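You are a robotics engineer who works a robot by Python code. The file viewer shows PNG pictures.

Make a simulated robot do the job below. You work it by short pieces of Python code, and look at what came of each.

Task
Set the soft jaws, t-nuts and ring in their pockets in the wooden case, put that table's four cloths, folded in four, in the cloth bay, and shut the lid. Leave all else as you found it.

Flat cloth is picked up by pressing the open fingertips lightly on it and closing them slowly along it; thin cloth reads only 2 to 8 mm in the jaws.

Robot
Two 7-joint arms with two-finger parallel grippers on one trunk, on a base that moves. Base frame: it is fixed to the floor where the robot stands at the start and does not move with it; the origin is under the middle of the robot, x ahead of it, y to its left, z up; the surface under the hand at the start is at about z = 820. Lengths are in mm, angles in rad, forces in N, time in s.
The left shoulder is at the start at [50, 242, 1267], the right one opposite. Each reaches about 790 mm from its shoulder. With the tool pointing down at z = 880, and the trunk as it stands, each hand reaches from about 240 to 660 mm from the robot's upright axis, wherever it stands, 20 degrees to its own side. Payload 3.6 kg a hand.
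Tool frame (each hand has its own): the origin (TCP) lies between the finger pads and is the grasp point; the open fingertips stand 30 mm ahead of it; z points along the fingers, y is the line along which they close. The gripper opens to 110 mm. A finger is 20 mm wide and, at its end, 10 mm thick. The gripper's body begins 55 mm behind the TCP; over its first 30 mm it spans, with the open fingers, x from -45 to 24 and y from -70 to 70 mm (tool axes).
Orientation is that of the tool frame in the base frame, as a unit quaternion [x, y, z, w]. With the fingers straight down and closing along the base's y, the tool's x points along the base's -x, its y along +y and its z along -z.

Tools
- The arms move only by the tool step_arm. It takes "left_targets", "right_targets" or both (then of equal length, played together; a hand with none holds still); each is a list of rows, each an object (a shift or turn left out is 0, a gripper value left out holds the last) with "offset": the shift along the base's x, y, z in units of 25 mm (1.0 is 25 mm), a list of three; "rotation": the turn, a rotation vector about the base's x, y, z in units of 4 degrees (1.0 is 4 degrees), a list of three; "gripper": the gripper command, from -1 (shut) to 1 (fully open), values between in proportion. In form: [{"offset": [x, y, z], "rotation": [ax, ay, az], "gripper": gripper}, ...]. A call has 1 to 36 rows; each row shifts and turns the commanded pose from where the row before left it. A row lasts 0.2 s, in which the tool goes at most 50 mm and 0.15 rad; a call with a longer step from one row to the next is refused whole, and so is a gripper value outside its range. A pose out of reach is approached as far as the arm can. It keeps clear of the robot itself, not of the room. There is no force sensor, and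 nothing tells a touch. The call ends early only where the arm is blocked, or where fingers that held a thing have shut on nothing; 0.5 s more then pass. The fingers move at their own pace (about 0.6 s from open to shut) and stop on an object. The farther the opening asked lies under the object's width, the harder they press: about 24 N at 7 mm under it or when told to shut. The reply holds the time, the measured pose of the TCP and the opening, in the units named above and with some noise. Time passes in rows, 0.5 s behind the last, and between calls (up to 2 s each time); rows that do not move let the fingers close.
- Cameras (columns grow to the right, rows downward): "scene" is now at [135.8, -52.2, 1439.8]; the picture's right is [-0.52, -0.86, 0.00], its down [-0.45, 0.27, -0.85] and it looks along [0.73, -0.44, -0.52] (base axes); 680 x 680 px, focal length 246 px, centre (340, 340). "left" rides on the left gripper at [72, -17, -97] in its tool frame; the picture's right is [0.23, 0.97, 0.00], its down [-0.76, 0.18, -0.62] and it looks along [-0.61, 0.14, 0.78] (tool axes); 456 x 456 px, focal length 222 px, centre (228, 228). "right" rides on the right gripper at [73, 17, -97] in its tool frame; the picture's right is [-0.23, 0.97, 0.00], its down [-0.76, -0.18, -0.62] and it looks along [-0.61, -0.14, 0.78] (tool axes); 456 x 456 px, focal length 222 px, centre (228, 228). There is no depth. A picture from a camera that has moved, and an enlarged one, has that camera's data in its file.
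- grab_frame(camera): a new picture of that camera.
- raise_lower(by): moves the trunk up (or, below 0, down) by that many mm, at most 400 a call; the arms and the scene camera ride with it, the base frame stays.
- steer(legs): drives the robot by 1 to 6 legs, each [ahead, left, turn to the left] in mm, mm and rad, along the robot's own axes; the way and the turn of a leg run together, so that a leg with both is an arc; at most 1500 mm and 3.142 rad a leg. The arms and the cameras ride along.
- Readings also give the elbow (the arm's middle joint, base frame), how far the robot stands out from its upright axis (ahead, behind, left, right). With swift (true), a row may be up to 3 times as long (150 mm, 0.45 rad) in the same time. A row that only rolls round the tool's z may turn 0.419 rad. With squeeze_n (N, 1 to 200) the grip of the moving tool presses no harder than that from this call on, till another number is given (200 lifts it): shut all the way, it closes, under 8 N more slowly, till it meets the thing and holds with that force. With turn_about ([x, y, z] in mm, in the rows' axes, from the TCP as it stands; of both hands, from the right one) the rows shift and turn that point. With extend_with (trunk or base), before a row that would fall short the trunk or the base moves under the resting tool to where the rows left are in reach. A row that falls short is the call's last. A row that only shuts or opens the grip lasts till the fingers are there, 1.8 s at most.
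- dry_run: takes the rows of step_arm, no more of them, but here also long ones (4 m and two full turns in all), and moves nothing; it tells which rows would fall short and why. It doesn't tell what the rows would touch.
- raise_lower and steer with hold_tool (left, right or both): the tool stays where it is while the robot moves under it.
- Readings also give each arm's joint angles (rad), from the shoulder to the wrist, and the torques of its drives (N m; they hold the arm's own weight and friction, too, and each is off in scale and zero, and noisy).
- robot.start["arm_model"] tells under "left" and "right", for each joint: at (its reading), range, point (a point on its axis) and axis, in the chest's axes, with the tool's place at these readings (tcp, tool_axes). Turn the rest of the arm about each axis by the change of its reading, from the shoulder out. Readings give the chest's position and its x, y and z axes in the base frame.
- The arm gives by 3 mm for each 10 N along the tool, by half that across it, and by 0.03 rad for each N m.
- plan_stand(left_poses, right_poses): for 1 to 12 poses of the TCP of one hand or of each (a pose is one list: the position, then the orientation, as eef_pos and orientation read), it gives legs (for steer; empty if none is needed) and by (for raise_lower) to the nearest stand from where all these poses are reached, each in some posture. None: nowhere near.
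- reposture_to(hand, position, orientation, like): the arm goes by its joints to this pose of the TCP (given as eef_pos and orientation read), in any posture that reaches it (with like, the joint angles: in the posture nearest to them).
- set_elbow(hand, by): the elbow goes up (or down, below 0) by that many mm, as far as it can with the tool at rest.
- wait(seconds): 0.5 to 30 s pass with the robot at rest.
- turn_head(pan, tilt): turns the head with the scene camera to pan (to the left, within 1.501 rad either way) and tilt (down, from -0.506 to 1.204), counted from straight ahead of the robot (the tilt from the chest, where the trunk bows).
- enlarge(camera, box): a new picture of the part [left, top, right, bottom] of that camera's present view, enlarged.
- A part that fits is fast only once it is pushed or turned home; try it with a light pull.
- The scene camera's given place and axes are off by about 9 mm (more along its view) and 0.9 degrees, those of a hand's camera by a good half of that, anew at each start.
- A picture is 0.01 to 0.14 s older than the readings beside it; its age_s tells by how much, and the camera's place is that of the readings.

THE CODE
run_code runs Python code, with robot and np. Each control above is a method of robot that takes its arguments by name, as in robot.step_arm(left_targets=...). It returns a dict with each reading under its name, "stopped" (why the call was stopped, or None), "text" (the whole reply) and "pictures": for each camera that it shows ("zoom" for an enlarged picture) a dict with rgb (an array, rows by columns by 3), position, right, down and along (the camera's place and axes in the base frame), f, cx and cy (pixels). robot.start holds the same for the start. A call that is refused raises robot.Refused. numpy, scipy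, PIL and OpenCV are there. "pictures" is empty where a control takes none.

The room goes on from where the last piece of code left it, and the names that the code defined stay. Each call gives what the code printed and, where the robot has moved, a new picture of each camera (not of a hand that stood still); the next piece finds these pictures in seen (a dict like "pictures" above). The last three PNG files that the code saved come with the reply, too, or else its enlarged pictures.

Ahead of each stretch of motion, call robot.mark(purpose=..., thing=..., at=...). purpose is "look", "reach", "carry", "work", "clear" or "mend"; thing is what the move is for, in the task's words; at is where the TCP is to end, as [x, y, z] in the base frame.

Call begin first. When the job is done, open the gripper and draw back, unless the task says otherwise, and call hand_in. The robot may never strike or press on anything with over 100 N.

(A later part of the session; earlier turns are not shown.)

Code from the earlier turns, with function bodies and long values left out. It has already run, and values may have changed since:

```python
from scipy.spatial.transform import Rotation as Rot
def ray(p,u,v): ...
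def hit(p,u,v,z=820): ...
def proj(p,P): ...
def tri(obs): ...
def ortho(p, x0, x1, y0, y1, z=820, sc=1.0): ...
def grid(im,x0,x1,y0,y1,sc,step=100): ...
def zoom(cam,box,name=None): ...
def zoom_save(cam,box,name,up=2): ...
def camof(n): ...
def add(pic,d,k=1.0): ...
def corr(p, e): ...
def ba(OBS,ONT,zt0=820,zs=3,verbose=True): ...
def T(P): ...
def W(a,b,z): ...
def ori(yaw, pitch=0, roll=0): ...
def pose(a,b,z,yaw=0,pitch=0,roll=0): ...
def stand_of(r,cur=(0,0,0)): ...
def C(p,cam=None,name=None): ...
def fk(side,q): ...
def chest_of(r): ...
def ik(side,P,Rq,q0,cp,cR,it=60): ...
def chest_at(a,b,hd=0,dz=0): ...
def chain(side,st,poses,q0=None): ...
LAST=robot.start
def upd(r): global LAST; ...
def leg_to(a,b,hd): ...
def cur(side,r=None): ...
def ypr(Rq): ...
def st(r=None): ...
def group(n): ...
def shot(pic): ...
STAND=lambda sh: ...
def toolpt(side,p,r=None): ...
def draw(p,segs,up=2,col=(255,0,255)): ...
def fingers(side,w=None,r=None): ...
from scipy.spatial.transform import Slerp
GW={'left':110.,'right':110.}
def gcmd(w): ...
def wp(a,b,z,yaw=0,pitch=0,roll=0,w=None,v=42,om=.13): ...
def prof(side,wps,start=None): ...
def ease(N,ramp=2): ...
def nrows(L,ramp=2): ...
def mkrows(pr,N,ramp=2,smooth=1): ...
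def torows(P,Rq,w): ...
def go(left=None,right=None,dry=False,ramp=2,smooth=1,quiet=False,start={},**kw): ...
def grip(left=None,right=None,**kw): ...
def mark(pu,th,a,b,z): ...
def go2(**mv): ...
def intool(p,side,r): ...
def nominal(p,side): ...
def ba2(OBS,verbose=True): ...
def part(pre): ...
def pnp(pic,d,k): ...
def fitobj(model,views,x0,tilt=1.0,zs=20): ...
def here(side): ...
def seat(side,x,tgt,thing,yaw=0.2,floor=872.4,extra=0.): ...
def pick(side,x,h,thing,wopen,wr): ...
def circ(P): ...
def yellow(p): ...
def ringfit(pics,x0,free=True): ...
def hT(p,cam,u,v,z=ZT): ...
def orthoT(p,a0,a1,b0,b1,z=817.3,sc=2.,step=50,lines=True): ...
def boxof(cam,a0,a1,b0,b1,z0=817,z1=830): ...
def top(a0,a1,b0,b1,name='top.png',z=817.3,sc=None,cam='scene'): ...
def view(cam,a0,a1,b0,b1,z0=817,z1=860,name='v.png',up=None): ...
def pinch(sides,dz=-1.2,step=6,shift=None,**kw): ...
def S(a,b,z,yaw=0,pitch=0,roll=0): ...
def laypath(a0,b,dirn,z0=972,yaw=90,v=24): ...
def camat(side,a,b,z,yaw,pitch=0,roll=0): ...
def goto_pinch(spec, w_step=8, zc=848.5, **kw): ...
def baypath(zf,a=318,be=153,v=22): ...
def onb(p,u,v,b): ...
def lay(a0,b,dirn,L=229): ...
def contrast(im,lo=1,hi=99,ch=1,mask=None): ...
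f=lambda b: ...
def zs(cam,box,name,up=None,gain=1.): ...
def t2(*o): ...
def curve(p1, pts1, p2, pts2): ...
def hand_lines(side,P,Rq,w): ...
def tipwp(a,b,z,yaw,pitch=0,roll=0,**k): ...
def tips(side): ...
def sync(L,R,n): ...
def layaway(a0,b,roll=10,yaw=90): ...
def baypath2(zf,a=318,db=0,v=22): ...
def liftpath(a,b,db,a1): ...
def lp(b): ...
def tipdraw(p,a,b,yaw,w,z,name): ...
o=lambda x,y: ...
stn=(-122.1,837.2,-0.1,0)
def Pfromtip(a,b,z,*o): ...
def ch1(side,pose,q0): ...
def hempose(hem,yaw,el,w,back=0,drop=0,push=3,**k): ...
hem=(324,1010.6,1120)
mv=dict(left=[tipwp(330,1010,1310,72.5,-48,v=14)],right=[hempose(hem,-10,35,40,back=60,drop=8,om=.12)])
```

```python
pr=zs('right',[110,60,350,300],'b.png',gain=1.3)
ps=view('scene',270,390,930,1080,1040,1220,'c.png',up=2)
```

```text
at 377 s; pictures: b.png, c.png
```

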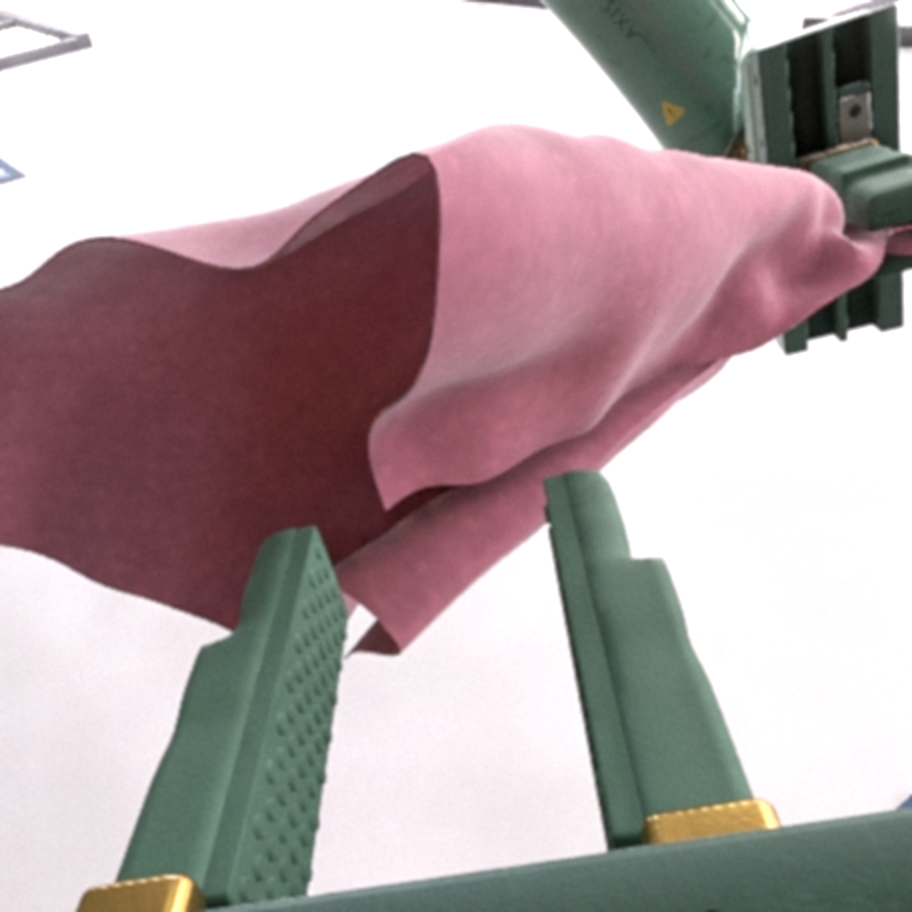

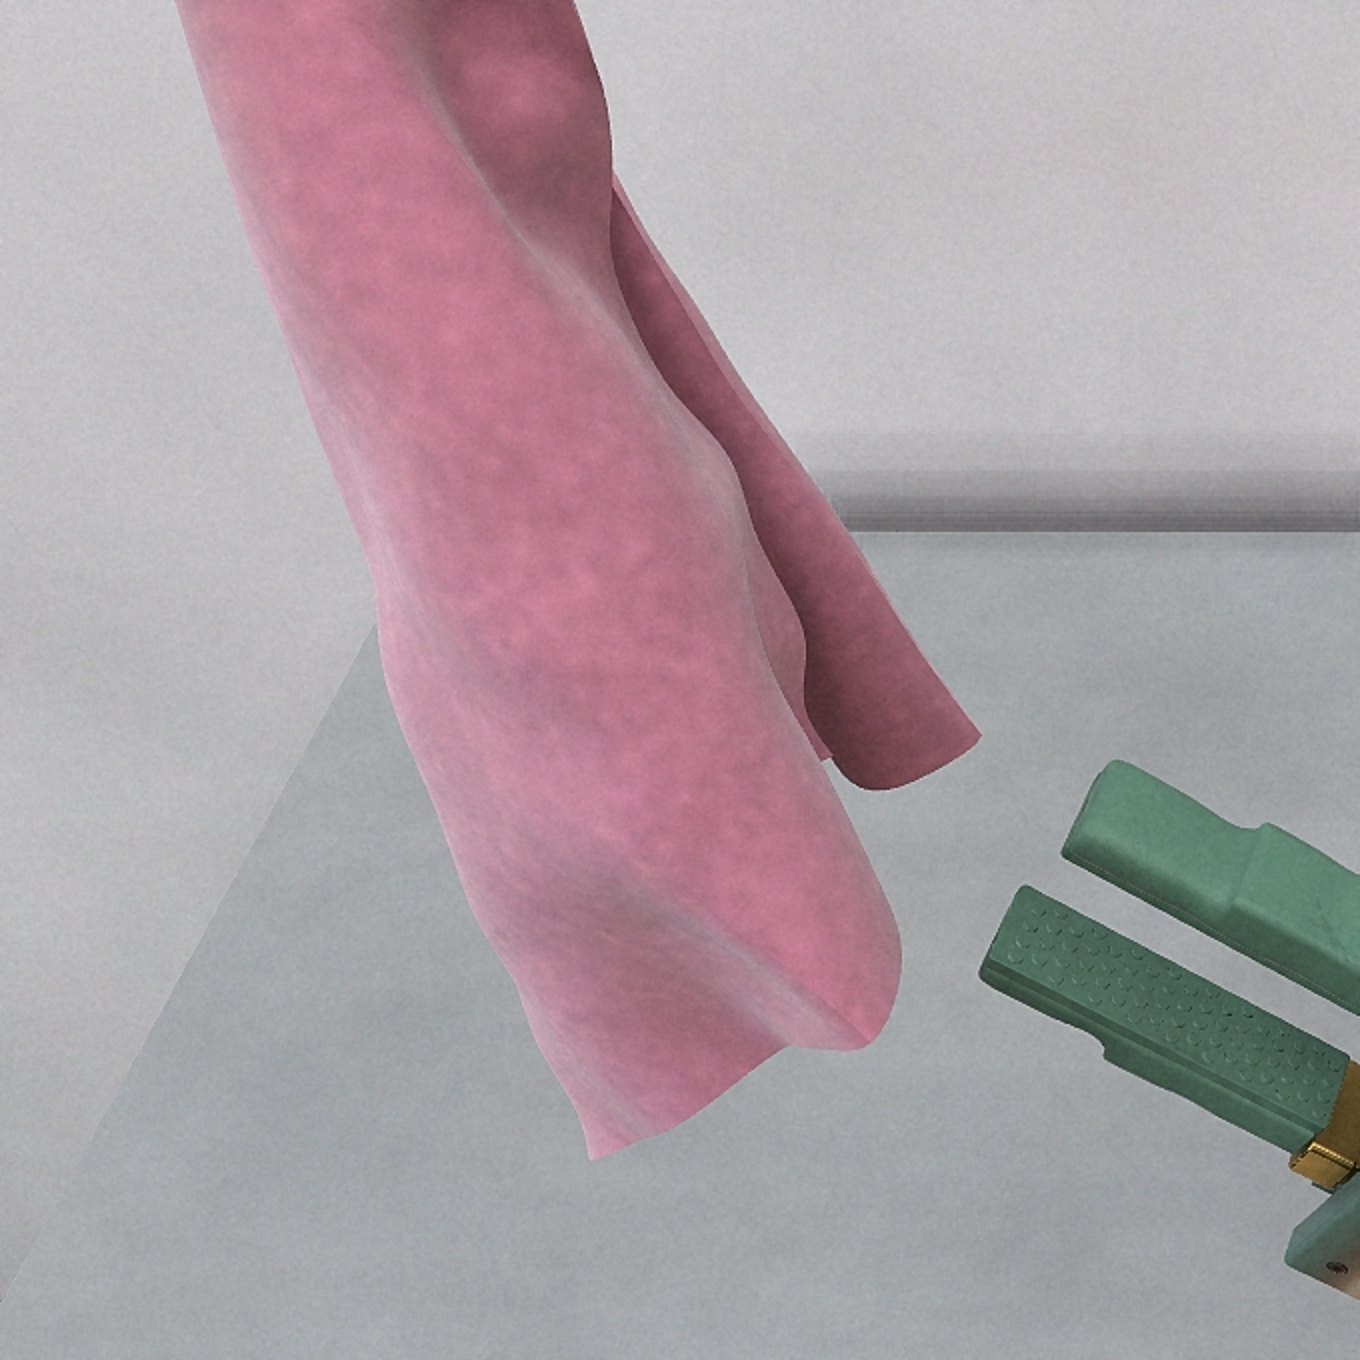

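```python
print('B0',t2((ps,831,758),(pr,387,511)))
print('edge2',curve(ps,[(806,705),(806,640),(780,570),(752,520)],pr,[(387,511),(415,490),(470,486),(540,450),(600,420),(670,370)]))
print('E',t2((ps,868,1044),(pr,425,153)),'roll',t2((ps,981,736),(pr,400,652)))
pr=zs('right',[170,140,290,260],'b.png',gain=1.3)
ps=view('scene',270,390,930,1080,1040,1220,'c.png',up=2)
```

```text
B0 (array([ 337.66, 1014.67, 1119.76]), array([2.2, 2.2]))
edge2 [[ 345.59 1021.3  1124.36    0.22]
 [ 344.54 1015.57 1140.98    0.02]
 [ 347.29 1016.17 1154.91    0.03]
 [ 349.61 1018.55 1164.08    0.01]]
E (array([ 261.02,  989.15, 1125.47]), array([1.5, 1.5])) roll (array([ 358.66,  994.04, 1105.66]), array([1.8, 1.8]))
at 377 s; pictures: b.png, c.png
```

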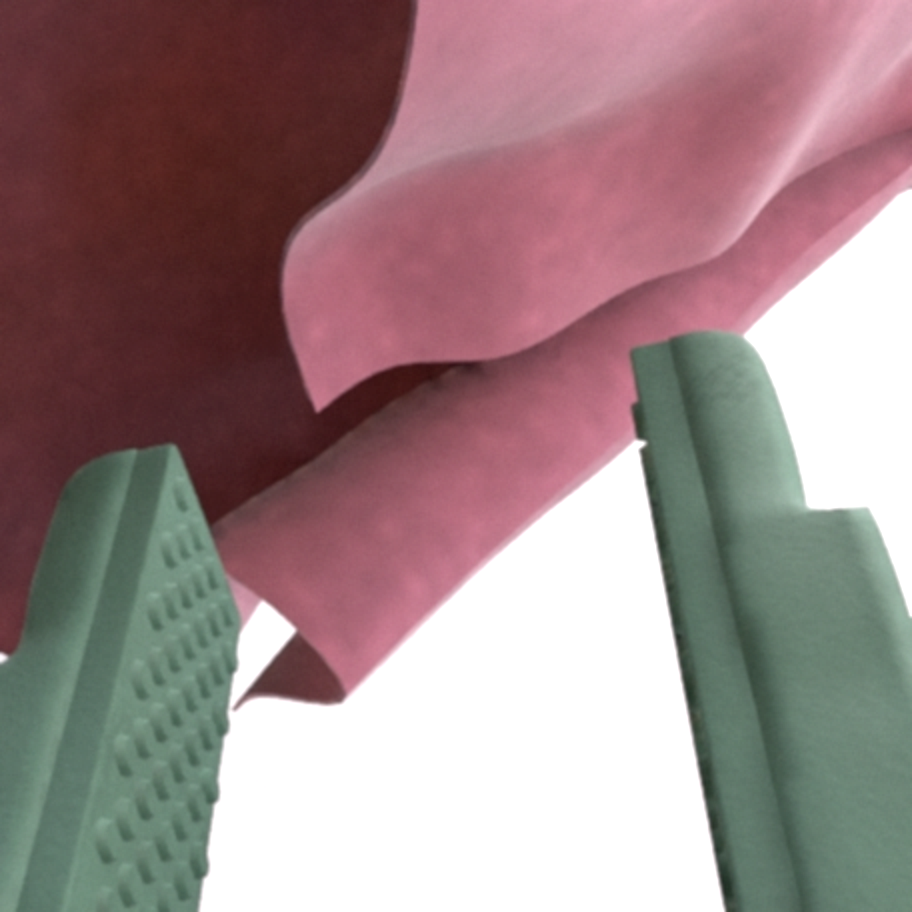

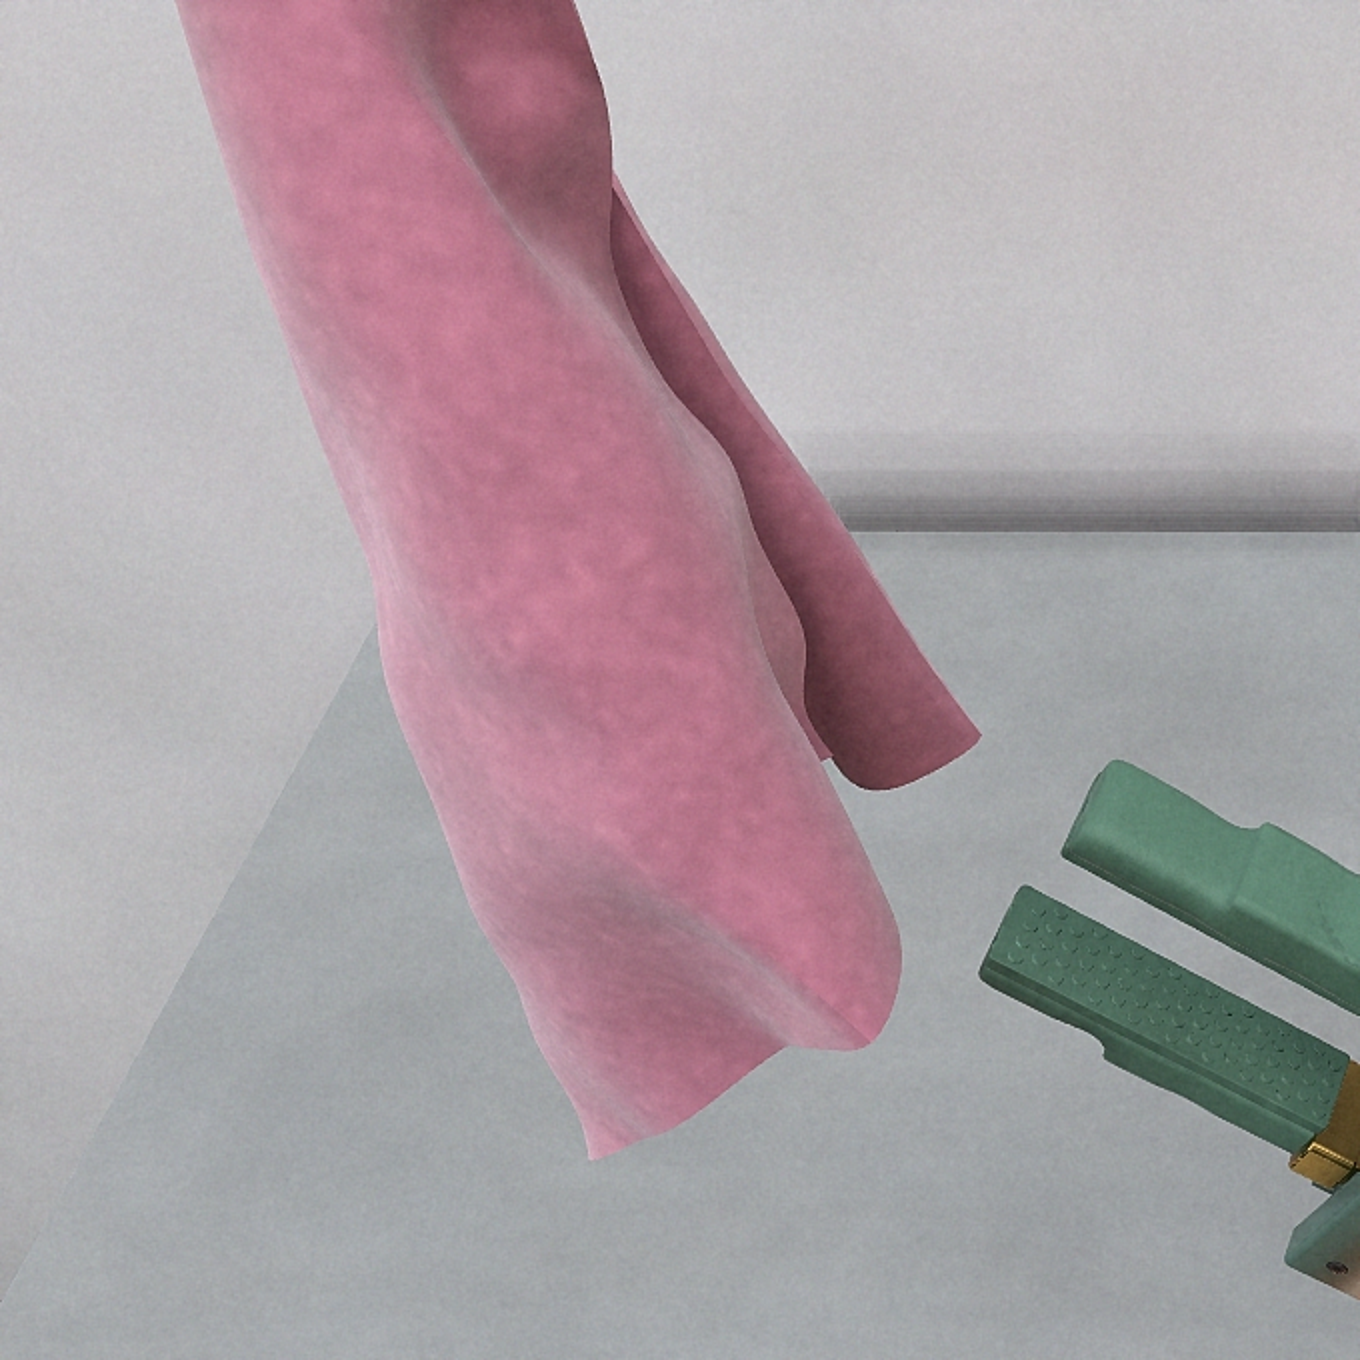

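```python
hem=(326,1016,1120)
mark('reach','pink cloth',323,1000,1130)
r=go2(right=[hempose(hem,-10,35,38,back=25,drop=7,v=18),hempose(hem,-10,35,38,back=0,drop=5,v=12),hempose(hem,-10,35,38,drop=0,v=6)])
pr=zs('right',[160,130,300,270],'b.png',gain=1.3)
ps=view('scene',270,390,930,1080,1040,1220,'c.png',up=2)
```

```text
7 rows
t 378.9 stopped None | base [-122.    837.21] -0.1 chest z 1266.4
  left [ 335.74 1030.55 1330.9 ] ypr [ 72.84 -48.02   0.26] w 2.5 q [1.91, 0.83, -1.32, 1.41, -1.35, 2.03, -1.7] elb [ 151.83 1292.75 1330.  ] tq [18.6, -1.4, 7.8, 0.3, 0.8, -0.0, -0.3]
  right [ 323.27  998.9  1130.9 ] ypr [ -9.94  -0.11 124.7 ] w 38.0 q [0.47, -0.18, -0.62, 1.36, 2.56, -0.91, -0.11] elb [ 65.57 671.21 993.  ] tq [10.8, -7.2, 1.0, 6.1, 0.5, 0.0, 0.1]
at 379 s; pictures: scene, right, b.png, c.png
```

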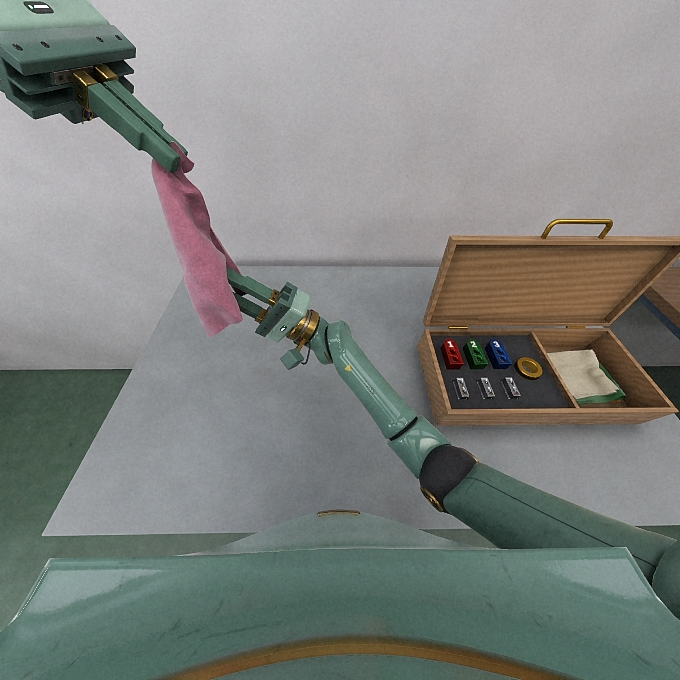

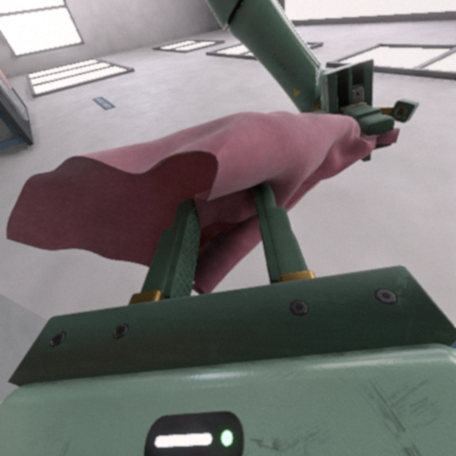

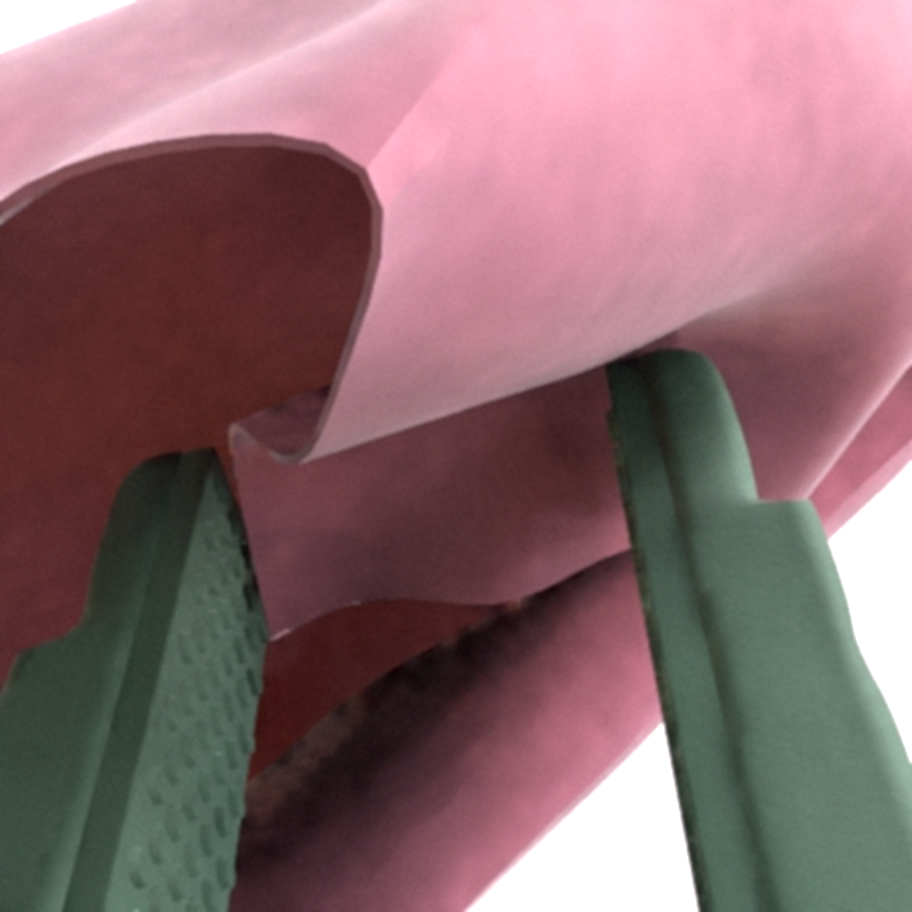

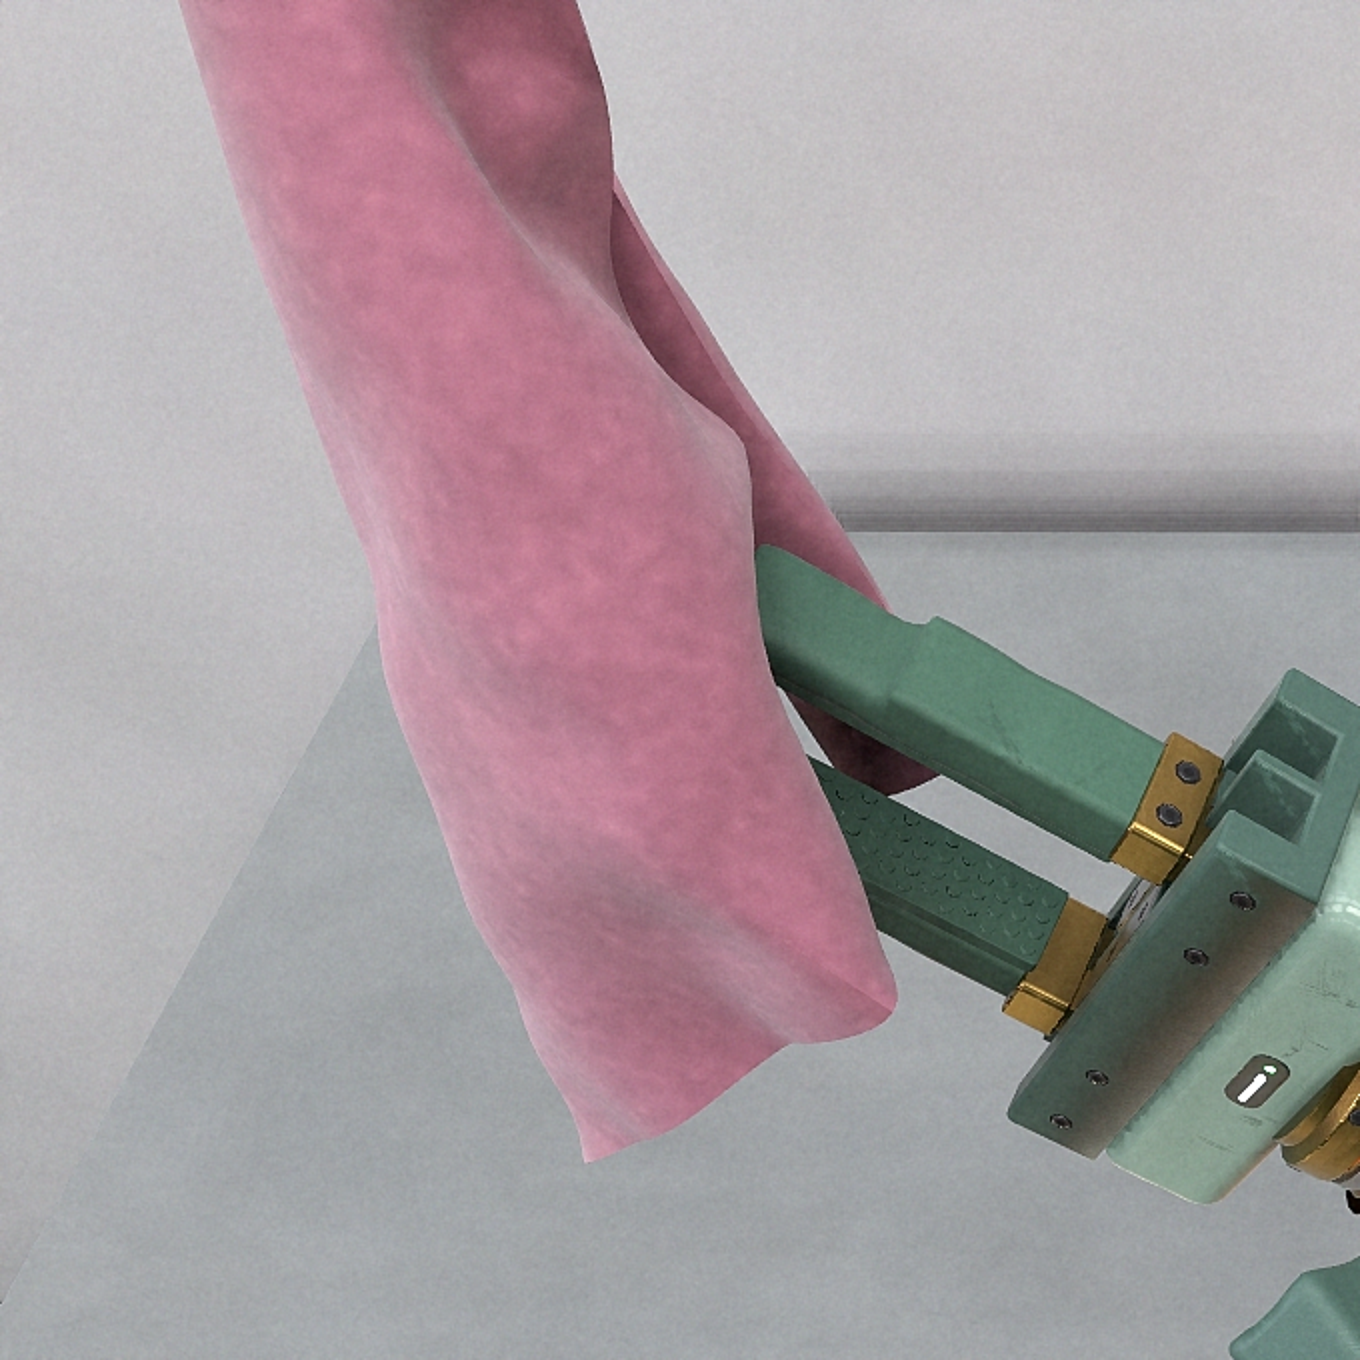

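```python
Pc,Rc=cur('right')
def rayT(p,u,v):
    c=np.array(p['position']);d=np.array(p['along'])+np.array(p['right'])*(u/2-p['cx'])/p['f']+np.array(p['down'])*(v/2-p['cy'])/p['f']
    return Rc.inv().apply(c-Pc),Rc.inv().apply(d)
for nm,px in dict(tipcorner=(213,450),tipfar=(252,545),tipfar2=(265,640),hemL=(232,430),hemM=(245,530),B=(268,640),hemfold=(300,462),uptip=(608,368)).items():
    c,d=rayT(pr,*px);print(nm,[np.round(c+d*(x-c[0])/d[0],1).tolist() for x in (20,10,0,-10,-20)])
```

```text
tipcorner [[20.0, -13.4, 9.3], [10.0, -19.1, 27.9], [0.0, -24.7, 46.4], [-10.0, -30.3, 65.0], [-20.0, -36.0, 83.5]]
tipfar [[20.0, -8.4, -6.3], [10.0, -13.2, 9.5], [0.0, -17.9, 25.3], [-10.0, -22.7, 41.1], [-20.0, -27.4, 56.9]]
tipfar2 [[20.0, -6.2, -18.3], [10.0, -10.6, -4.7], [0.0, -15.0, 9.0], [-10.0, -19.3, 22.6], [-20.0, -23.7, 36.3]]
hemL [[20.0, -12.1, 12.1], [10.0, -17.5, 31.2], [0.0, -22.9, 50.2], [-10.0, -28.3, 69.3], [-20.0, -33.7, 88.3]]
hemM [[20.0, -9.2, -4.0], [10.0, -14.1, 12.2], [0.0, -19.0, 28.4], [-10.0, -23.9, 44.5], [-20.0, -28.8, 60.7]]
B [[20.0, -6.0, -18.4], [10.0, -10.3, -4.8], [0.0, -14.7, 8.9], [-10.0, -19.0, 22.5], [-20.0, -23.3, 36.2]]
hemfold [[20.0, -5.5, 4.5], [10.0, -9.8, 22.2], [0.0, -14.0, 39.9], [-10.0, -18.3, 57.6], [-20.0, -22.5, 75.3]]
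uptip [[20.0, 19.8, 9.8], [10.0, 20.1, 28.4], [0.0, 20.3, 47.1], [-10.0, 20.6, 65.7], [-20.0, 20.8, 84.3]]
at 379 s; pictures: none, as the robot has not moved
```

```python
P=T(cur('right')[0])
r=go2(right=[wp(P[0]+3.6,P[1]-2.7,P[2],-10,0,125,w=54,v=3)],ramp=1)
pr=zs('right',[160,130,300,270],'b.png',gain=1.3)
Pc,Rc=cur('right')
```

```text
3 rows
t 380.2 stopped None | base [-122.    837.21] -0.1 chest z 1266.4
  left [ 335.74 1030.55 1330.9 ] ypr [ 72.84 -48.02   0.26] w 2.5 q [1.91, 0.83, -1.32, 1.41, -1.35, 2.03, -1.7] elb [ 151.83 1292.75 1330.  ] tq [18.2, -1.1, 7.8, 0.4, 0.8, -0.0, -0.3]
  right [ 326.62  996.63 1130.7 ] ypr [ -9.94  -0.25 125.19] w 54.0 q [0.48, -0.19, -0.61, 1.34, 2.57, -0.92, -0.11] elb [ 67.65 672.2  994.  ] tq [11.2, -8.0, 1.2, 5.7, 0.5, -0.0, 0.0]
at 381 s; pictures: scene, right, b.png
```

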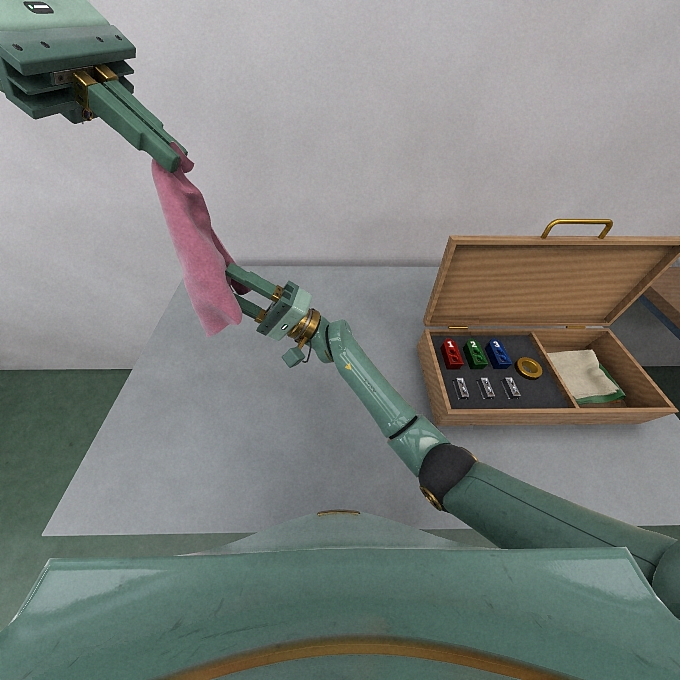

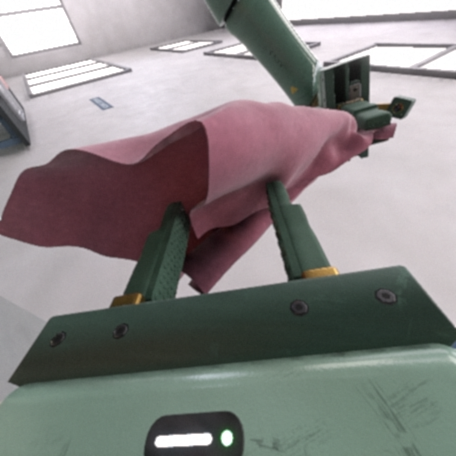

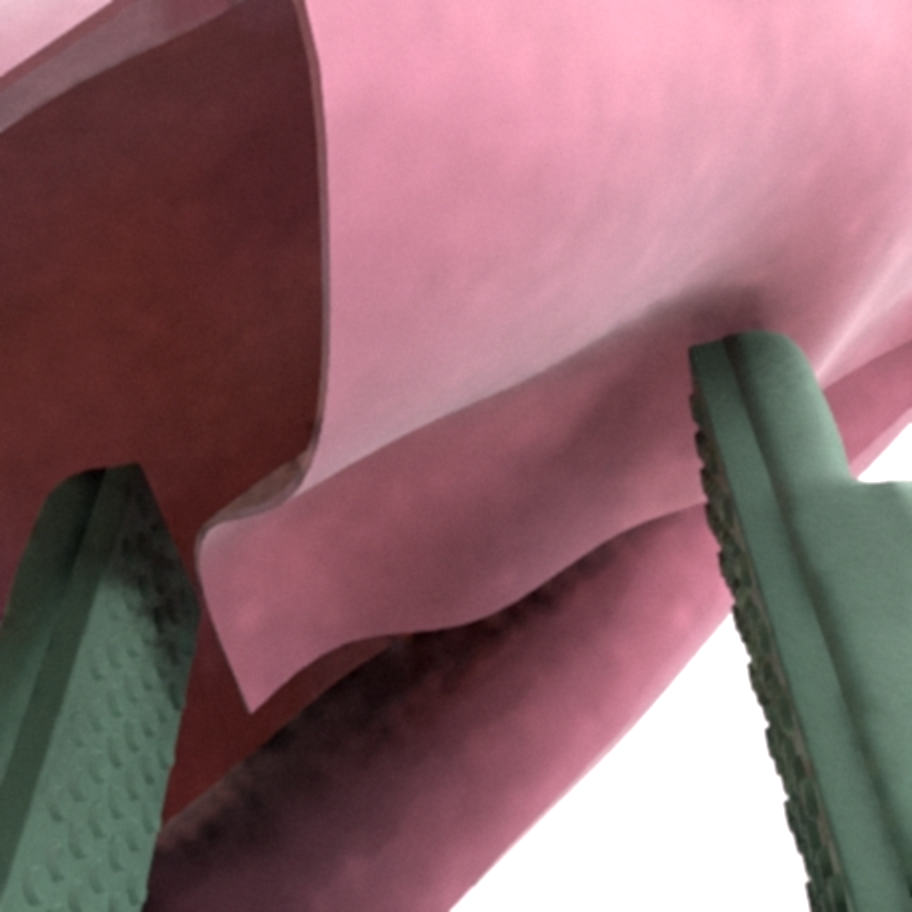

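```python
print(2*proj(pr,W(338,1015,1120)))
for nm,px in dict(B=(251,712),hemL=(197,545),hemfold=(310,470)).items():
    c,d=rayT(pr,*px);print(nm,[(np.round(c+d*(x-c[0])/d[0],0).tolist(),np.round(T(Pc+Rc.apply(c+d*(x-c[0])/d[0]))).tolist()) for x in (20,10,0,-10)])
ps=view('scene',300,370,980,1050,1090,1180,'c.png',up=2)
```

```text
[236.53 710.88]
B [([20.0, -6.0, -25.0], [304.0, 984.0, 1111.0]), ([10.0, -11.0, -13.0], [316.0, 994.0, 1115.0]), ([0.0, -15.0, -0.0], [328.0, 1005.0, 1118.0]), ([-10.0, -20.0, 12.0], [340.0, 1016.0, 1122.0])]
hemL [([20.0, -13.0, -4.0], [308.0, 1004.0, 1118.0]), ([10.0, -18.0, 12.0], [320.0, 1018.0, 1123.0]), ([0.0, -24.0, 28.0], [333.0, 1033.0, 1127.0]), ([-10.0, -30.0, 44.0], [346.0, 1047.0, 1132.0])]
hemfold [([20.0, -5.0, 4.0], [308.0, 1006.0, 1129.0]), ([10.0, -9.0, 21.0], [321.0, 1020.0, 1136.0]), ([0.0, -13.0, 39.0], [333.0, 1035.0, 1143.0]), ([-10.0, -17.0, 56.0], [346.0, 1050.0, 1149.0])]
at 381 s; pictures: c.png
```

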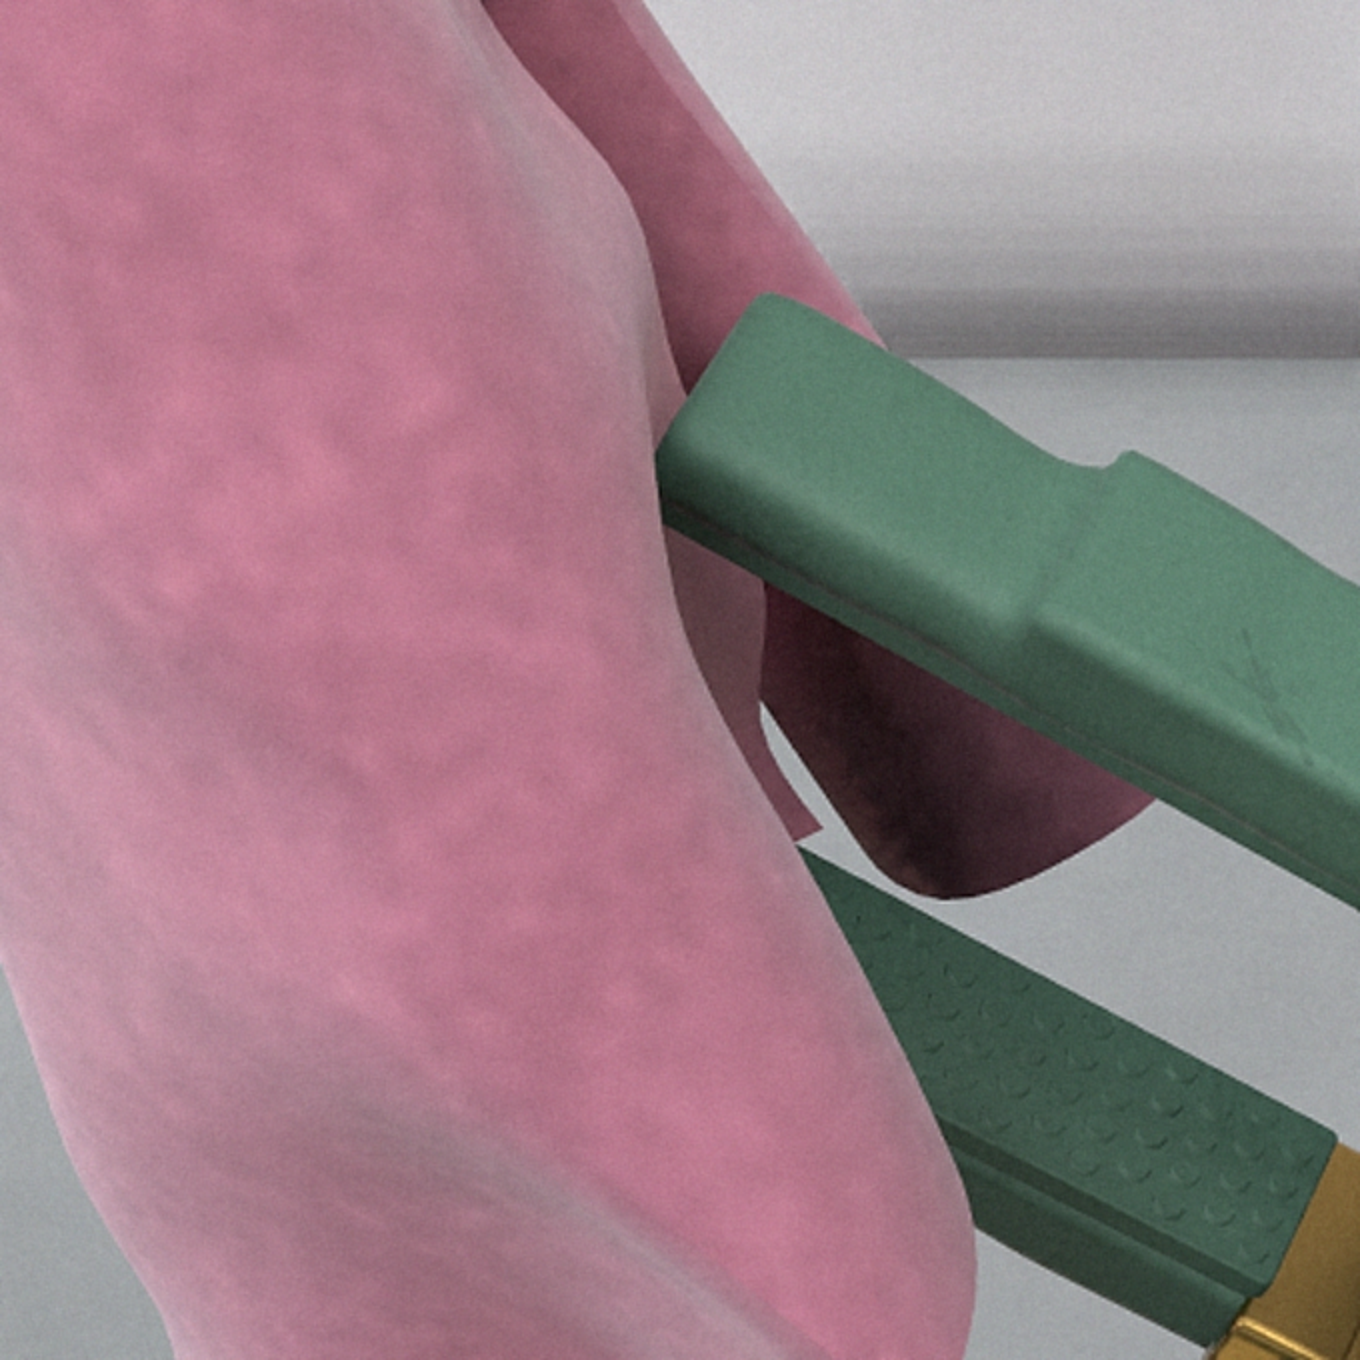

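```python
Pc,Rc=cur('right');d=Rc.apply([0,19,3]);n=6
ws=np.linspace(54,13,n+1)[1:]
rows=[dict(offset=(d/n/25).tolist(),gripper=gcmd(w)) for w in ws]+[dict(gripper=-1)]
mark('reach','pink cloth',*T(Pc+d))
r=upd(robot.step_arm(right_targets=rows));GW['right']=0;st()
pr=zs('right',[160,130,300,270],'b.png',gain=1.3)
ps=view('scene',280,380,960,1060,1090,1200,'c.png',up=2)
```

```text
t 383.0 stopped None | base [-122.    837.21] -0.1 chest z 1266.4
  left [ 335.74 1030.55 1330.9 ] ypr [ 72.84 -48.02   0.26] w 2.5 q [1.91, 0.83, -1.32, 1.41, -1.35, 2.03, -1.7] elb [ 151.83 1292.75 1330.  ] tq [18.3, -1.0, 7.8, 0.3, 0.8, -0.0, -0.3]
  right [ 324.75  987.69 1148.4 ] ypr [-10.    -0.06 125.09] w 1.8 q [0.48, -0.15, -0.62, 1.43, 2.54, -0.87, -0.07] elb [ 69.68 661.98 991.9 ] tq [11.2, -6.8, 1.1, 5.8, 0.5, 0.0, 0.0]
at 384 s; pictures: scene, right, b.png, c.png
```

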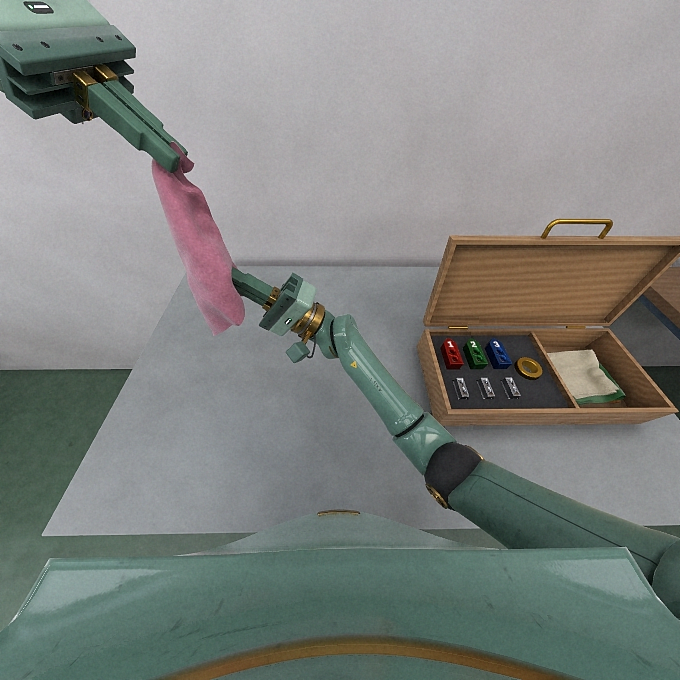

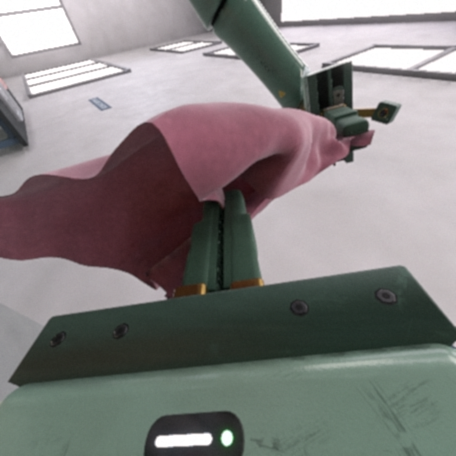

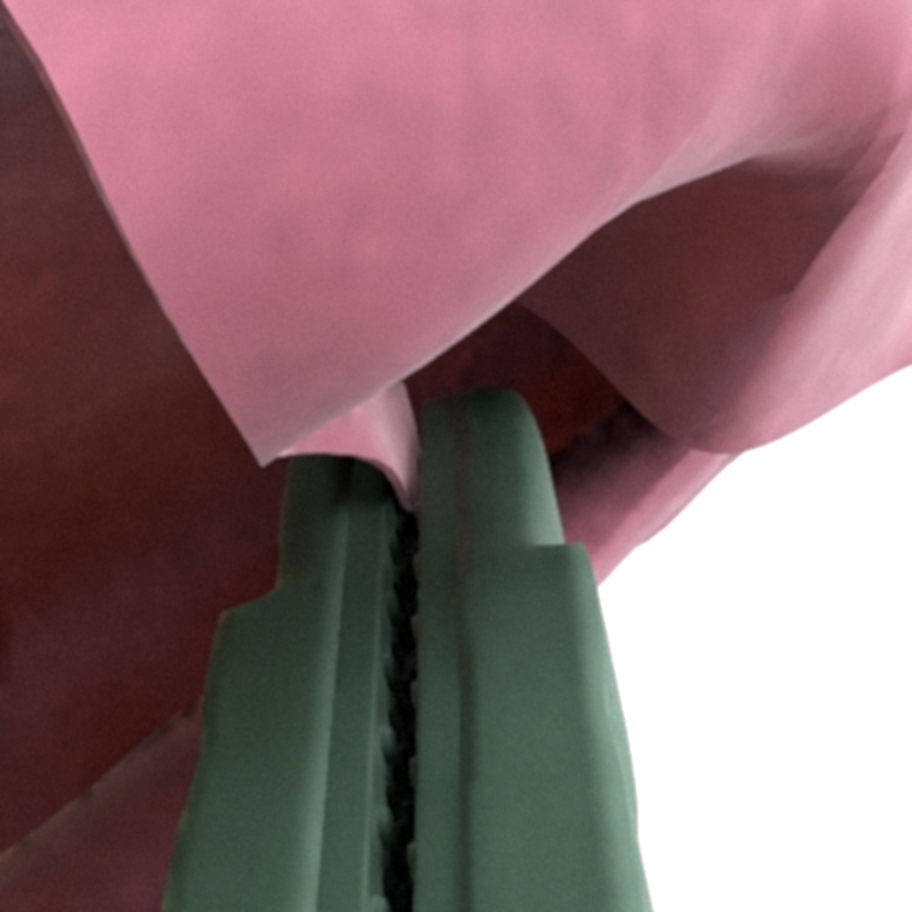

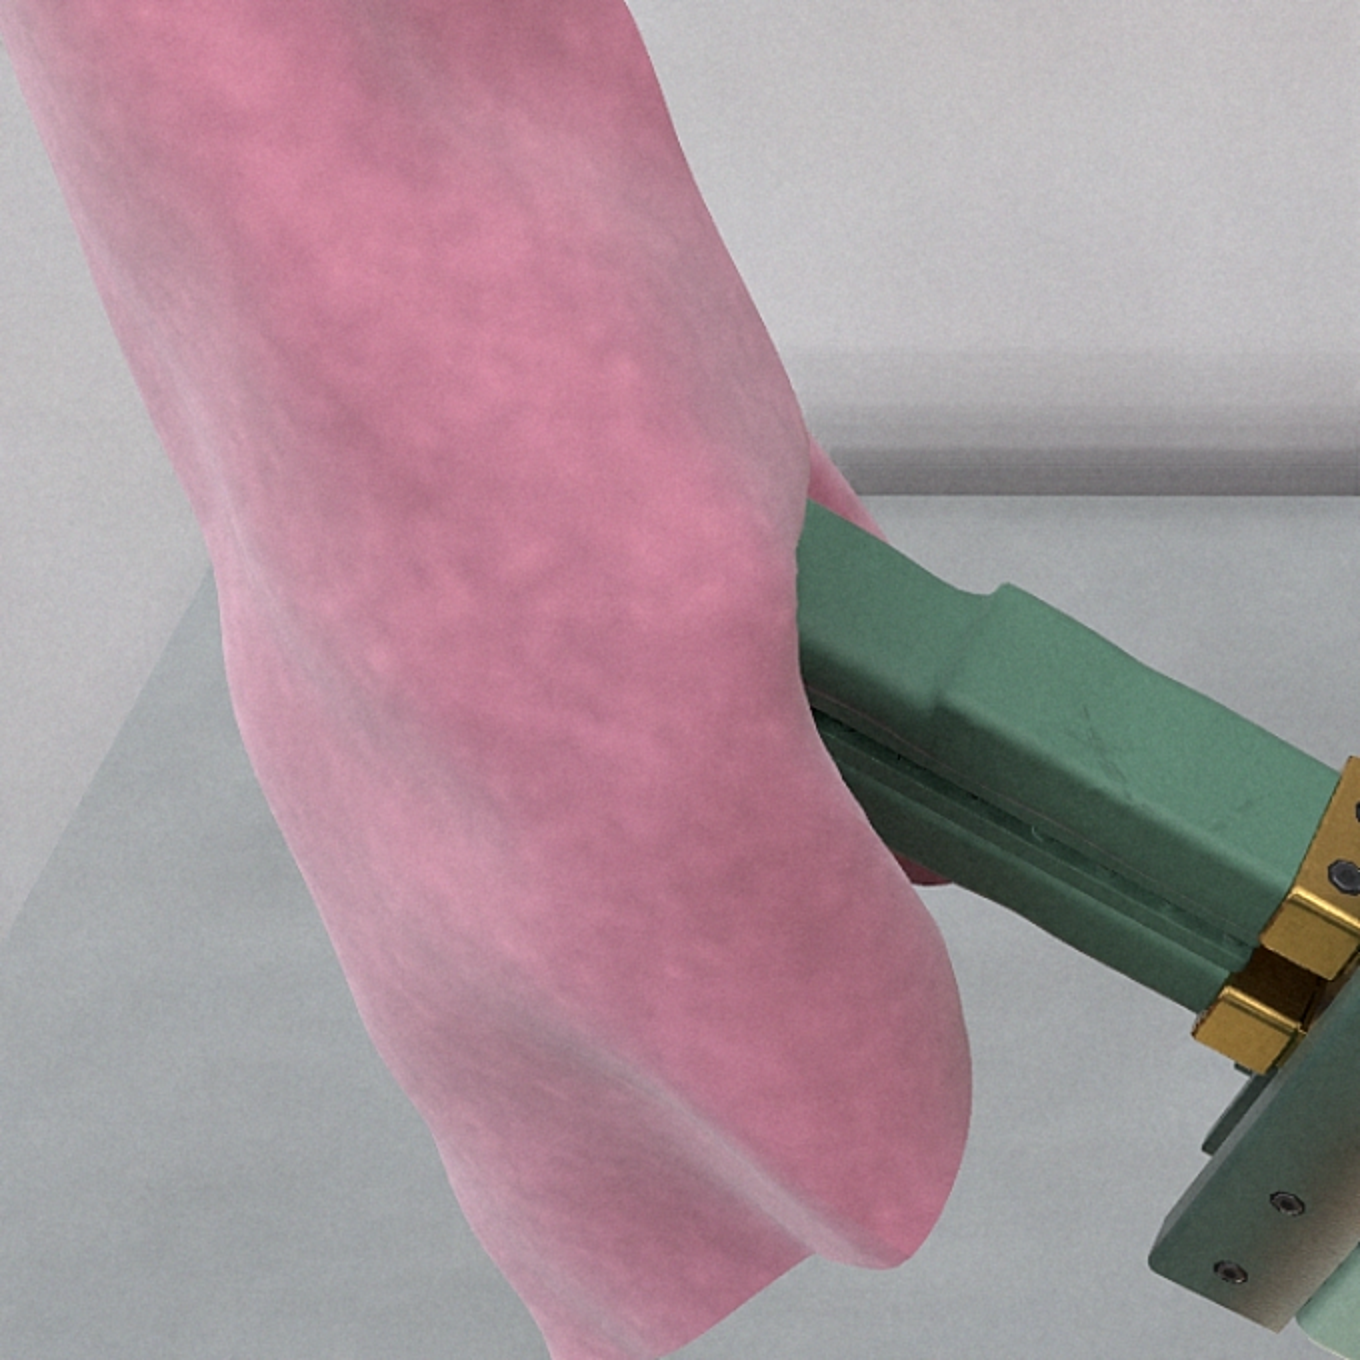

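```python
print(tips('left'),tips('right'))
R0=cur('right')[1];R1=ori(90,62);sl=Slerp([0,1],Rot.concatenate([R0,R1]))
def tipR(a,b,z,Rq): return dict(P=W(a,b,z)-Rq.apply([0,0,30]),R=Rq,w=None,v=42,om=.13)
mv=sync([tipwp(345,1022,1268,80,-50),tipwp(370,1030,1205,86,-53),tipwp(400,1025,1135,90,-55)],
        [tipR(345,945,1138,sl(.38)),tipR(370,885,1118,sl(.72)),tipR(400,852,1135,R1)],[7,6,6])
mark('work','pink cloth',400,825,1149)
r=go2(**mv)
print(tips('left'),tips('right'))
```

```text
[ 329.03 1009.28 1310.84] [ 329.03 1011.86 1165.65]
21 rows
t 388.2 stopped None | base [-122.    837.21] -0.1 chest z 1266.0
  left [ 399.68 1046.48 1151.7 ] ypr [ 89.75 -55.06   0.08] w 2.5 q [1.48, 0.94, -1.32, 1.46, -1.24, 1.46, -1.61] elb [ 135.31 1316.17 1235.1 ] tq [19.2, 4.6, 8.5, -0.1, -0.2, -0.1, -0.3]
  right [ 399.82  828.46 1148.7 ] ypr [90.09 62.49  0.  ] w 1.5 q [1.06, 0.37, -0.71, 1.52, 2.11, -1.5, -0.32] elb [ 188.55  501.6  1117.  ] tq [16.2, 3.1, 7.1, 2.1, 0.1, 0.0, -0.0]
[ 399.53 1021.89 1134.52] [ 399.78  855.06 1134.84]
at 389 s; pictures: scene, right, left
```

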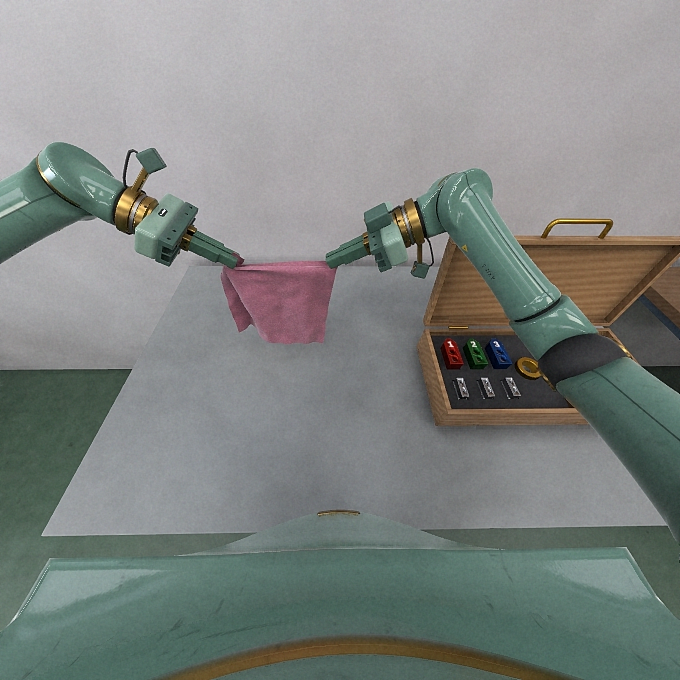

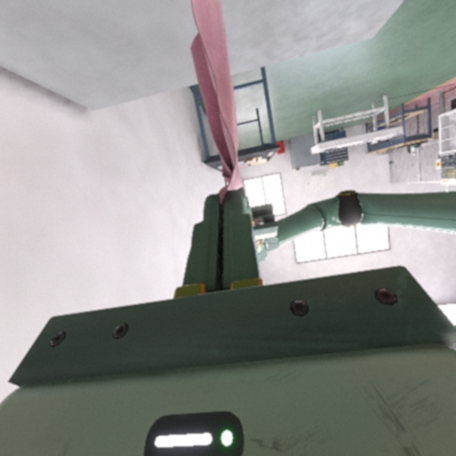

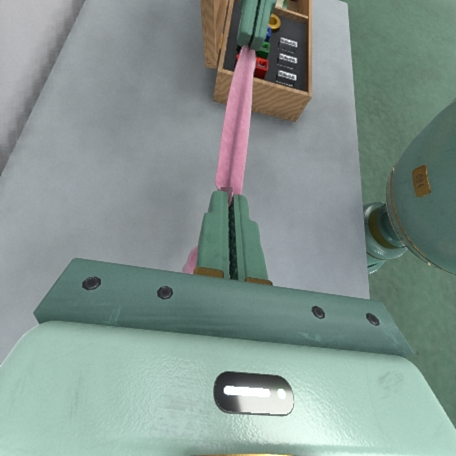

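```python
ps=view('scene',340,460,800,1080,840,1160,'c.png',up=2)
pr=C(robot.grab_frame(camera='right')['pictures']['right'],'right')
```

```text
at 390 s; pictures: c.png
```

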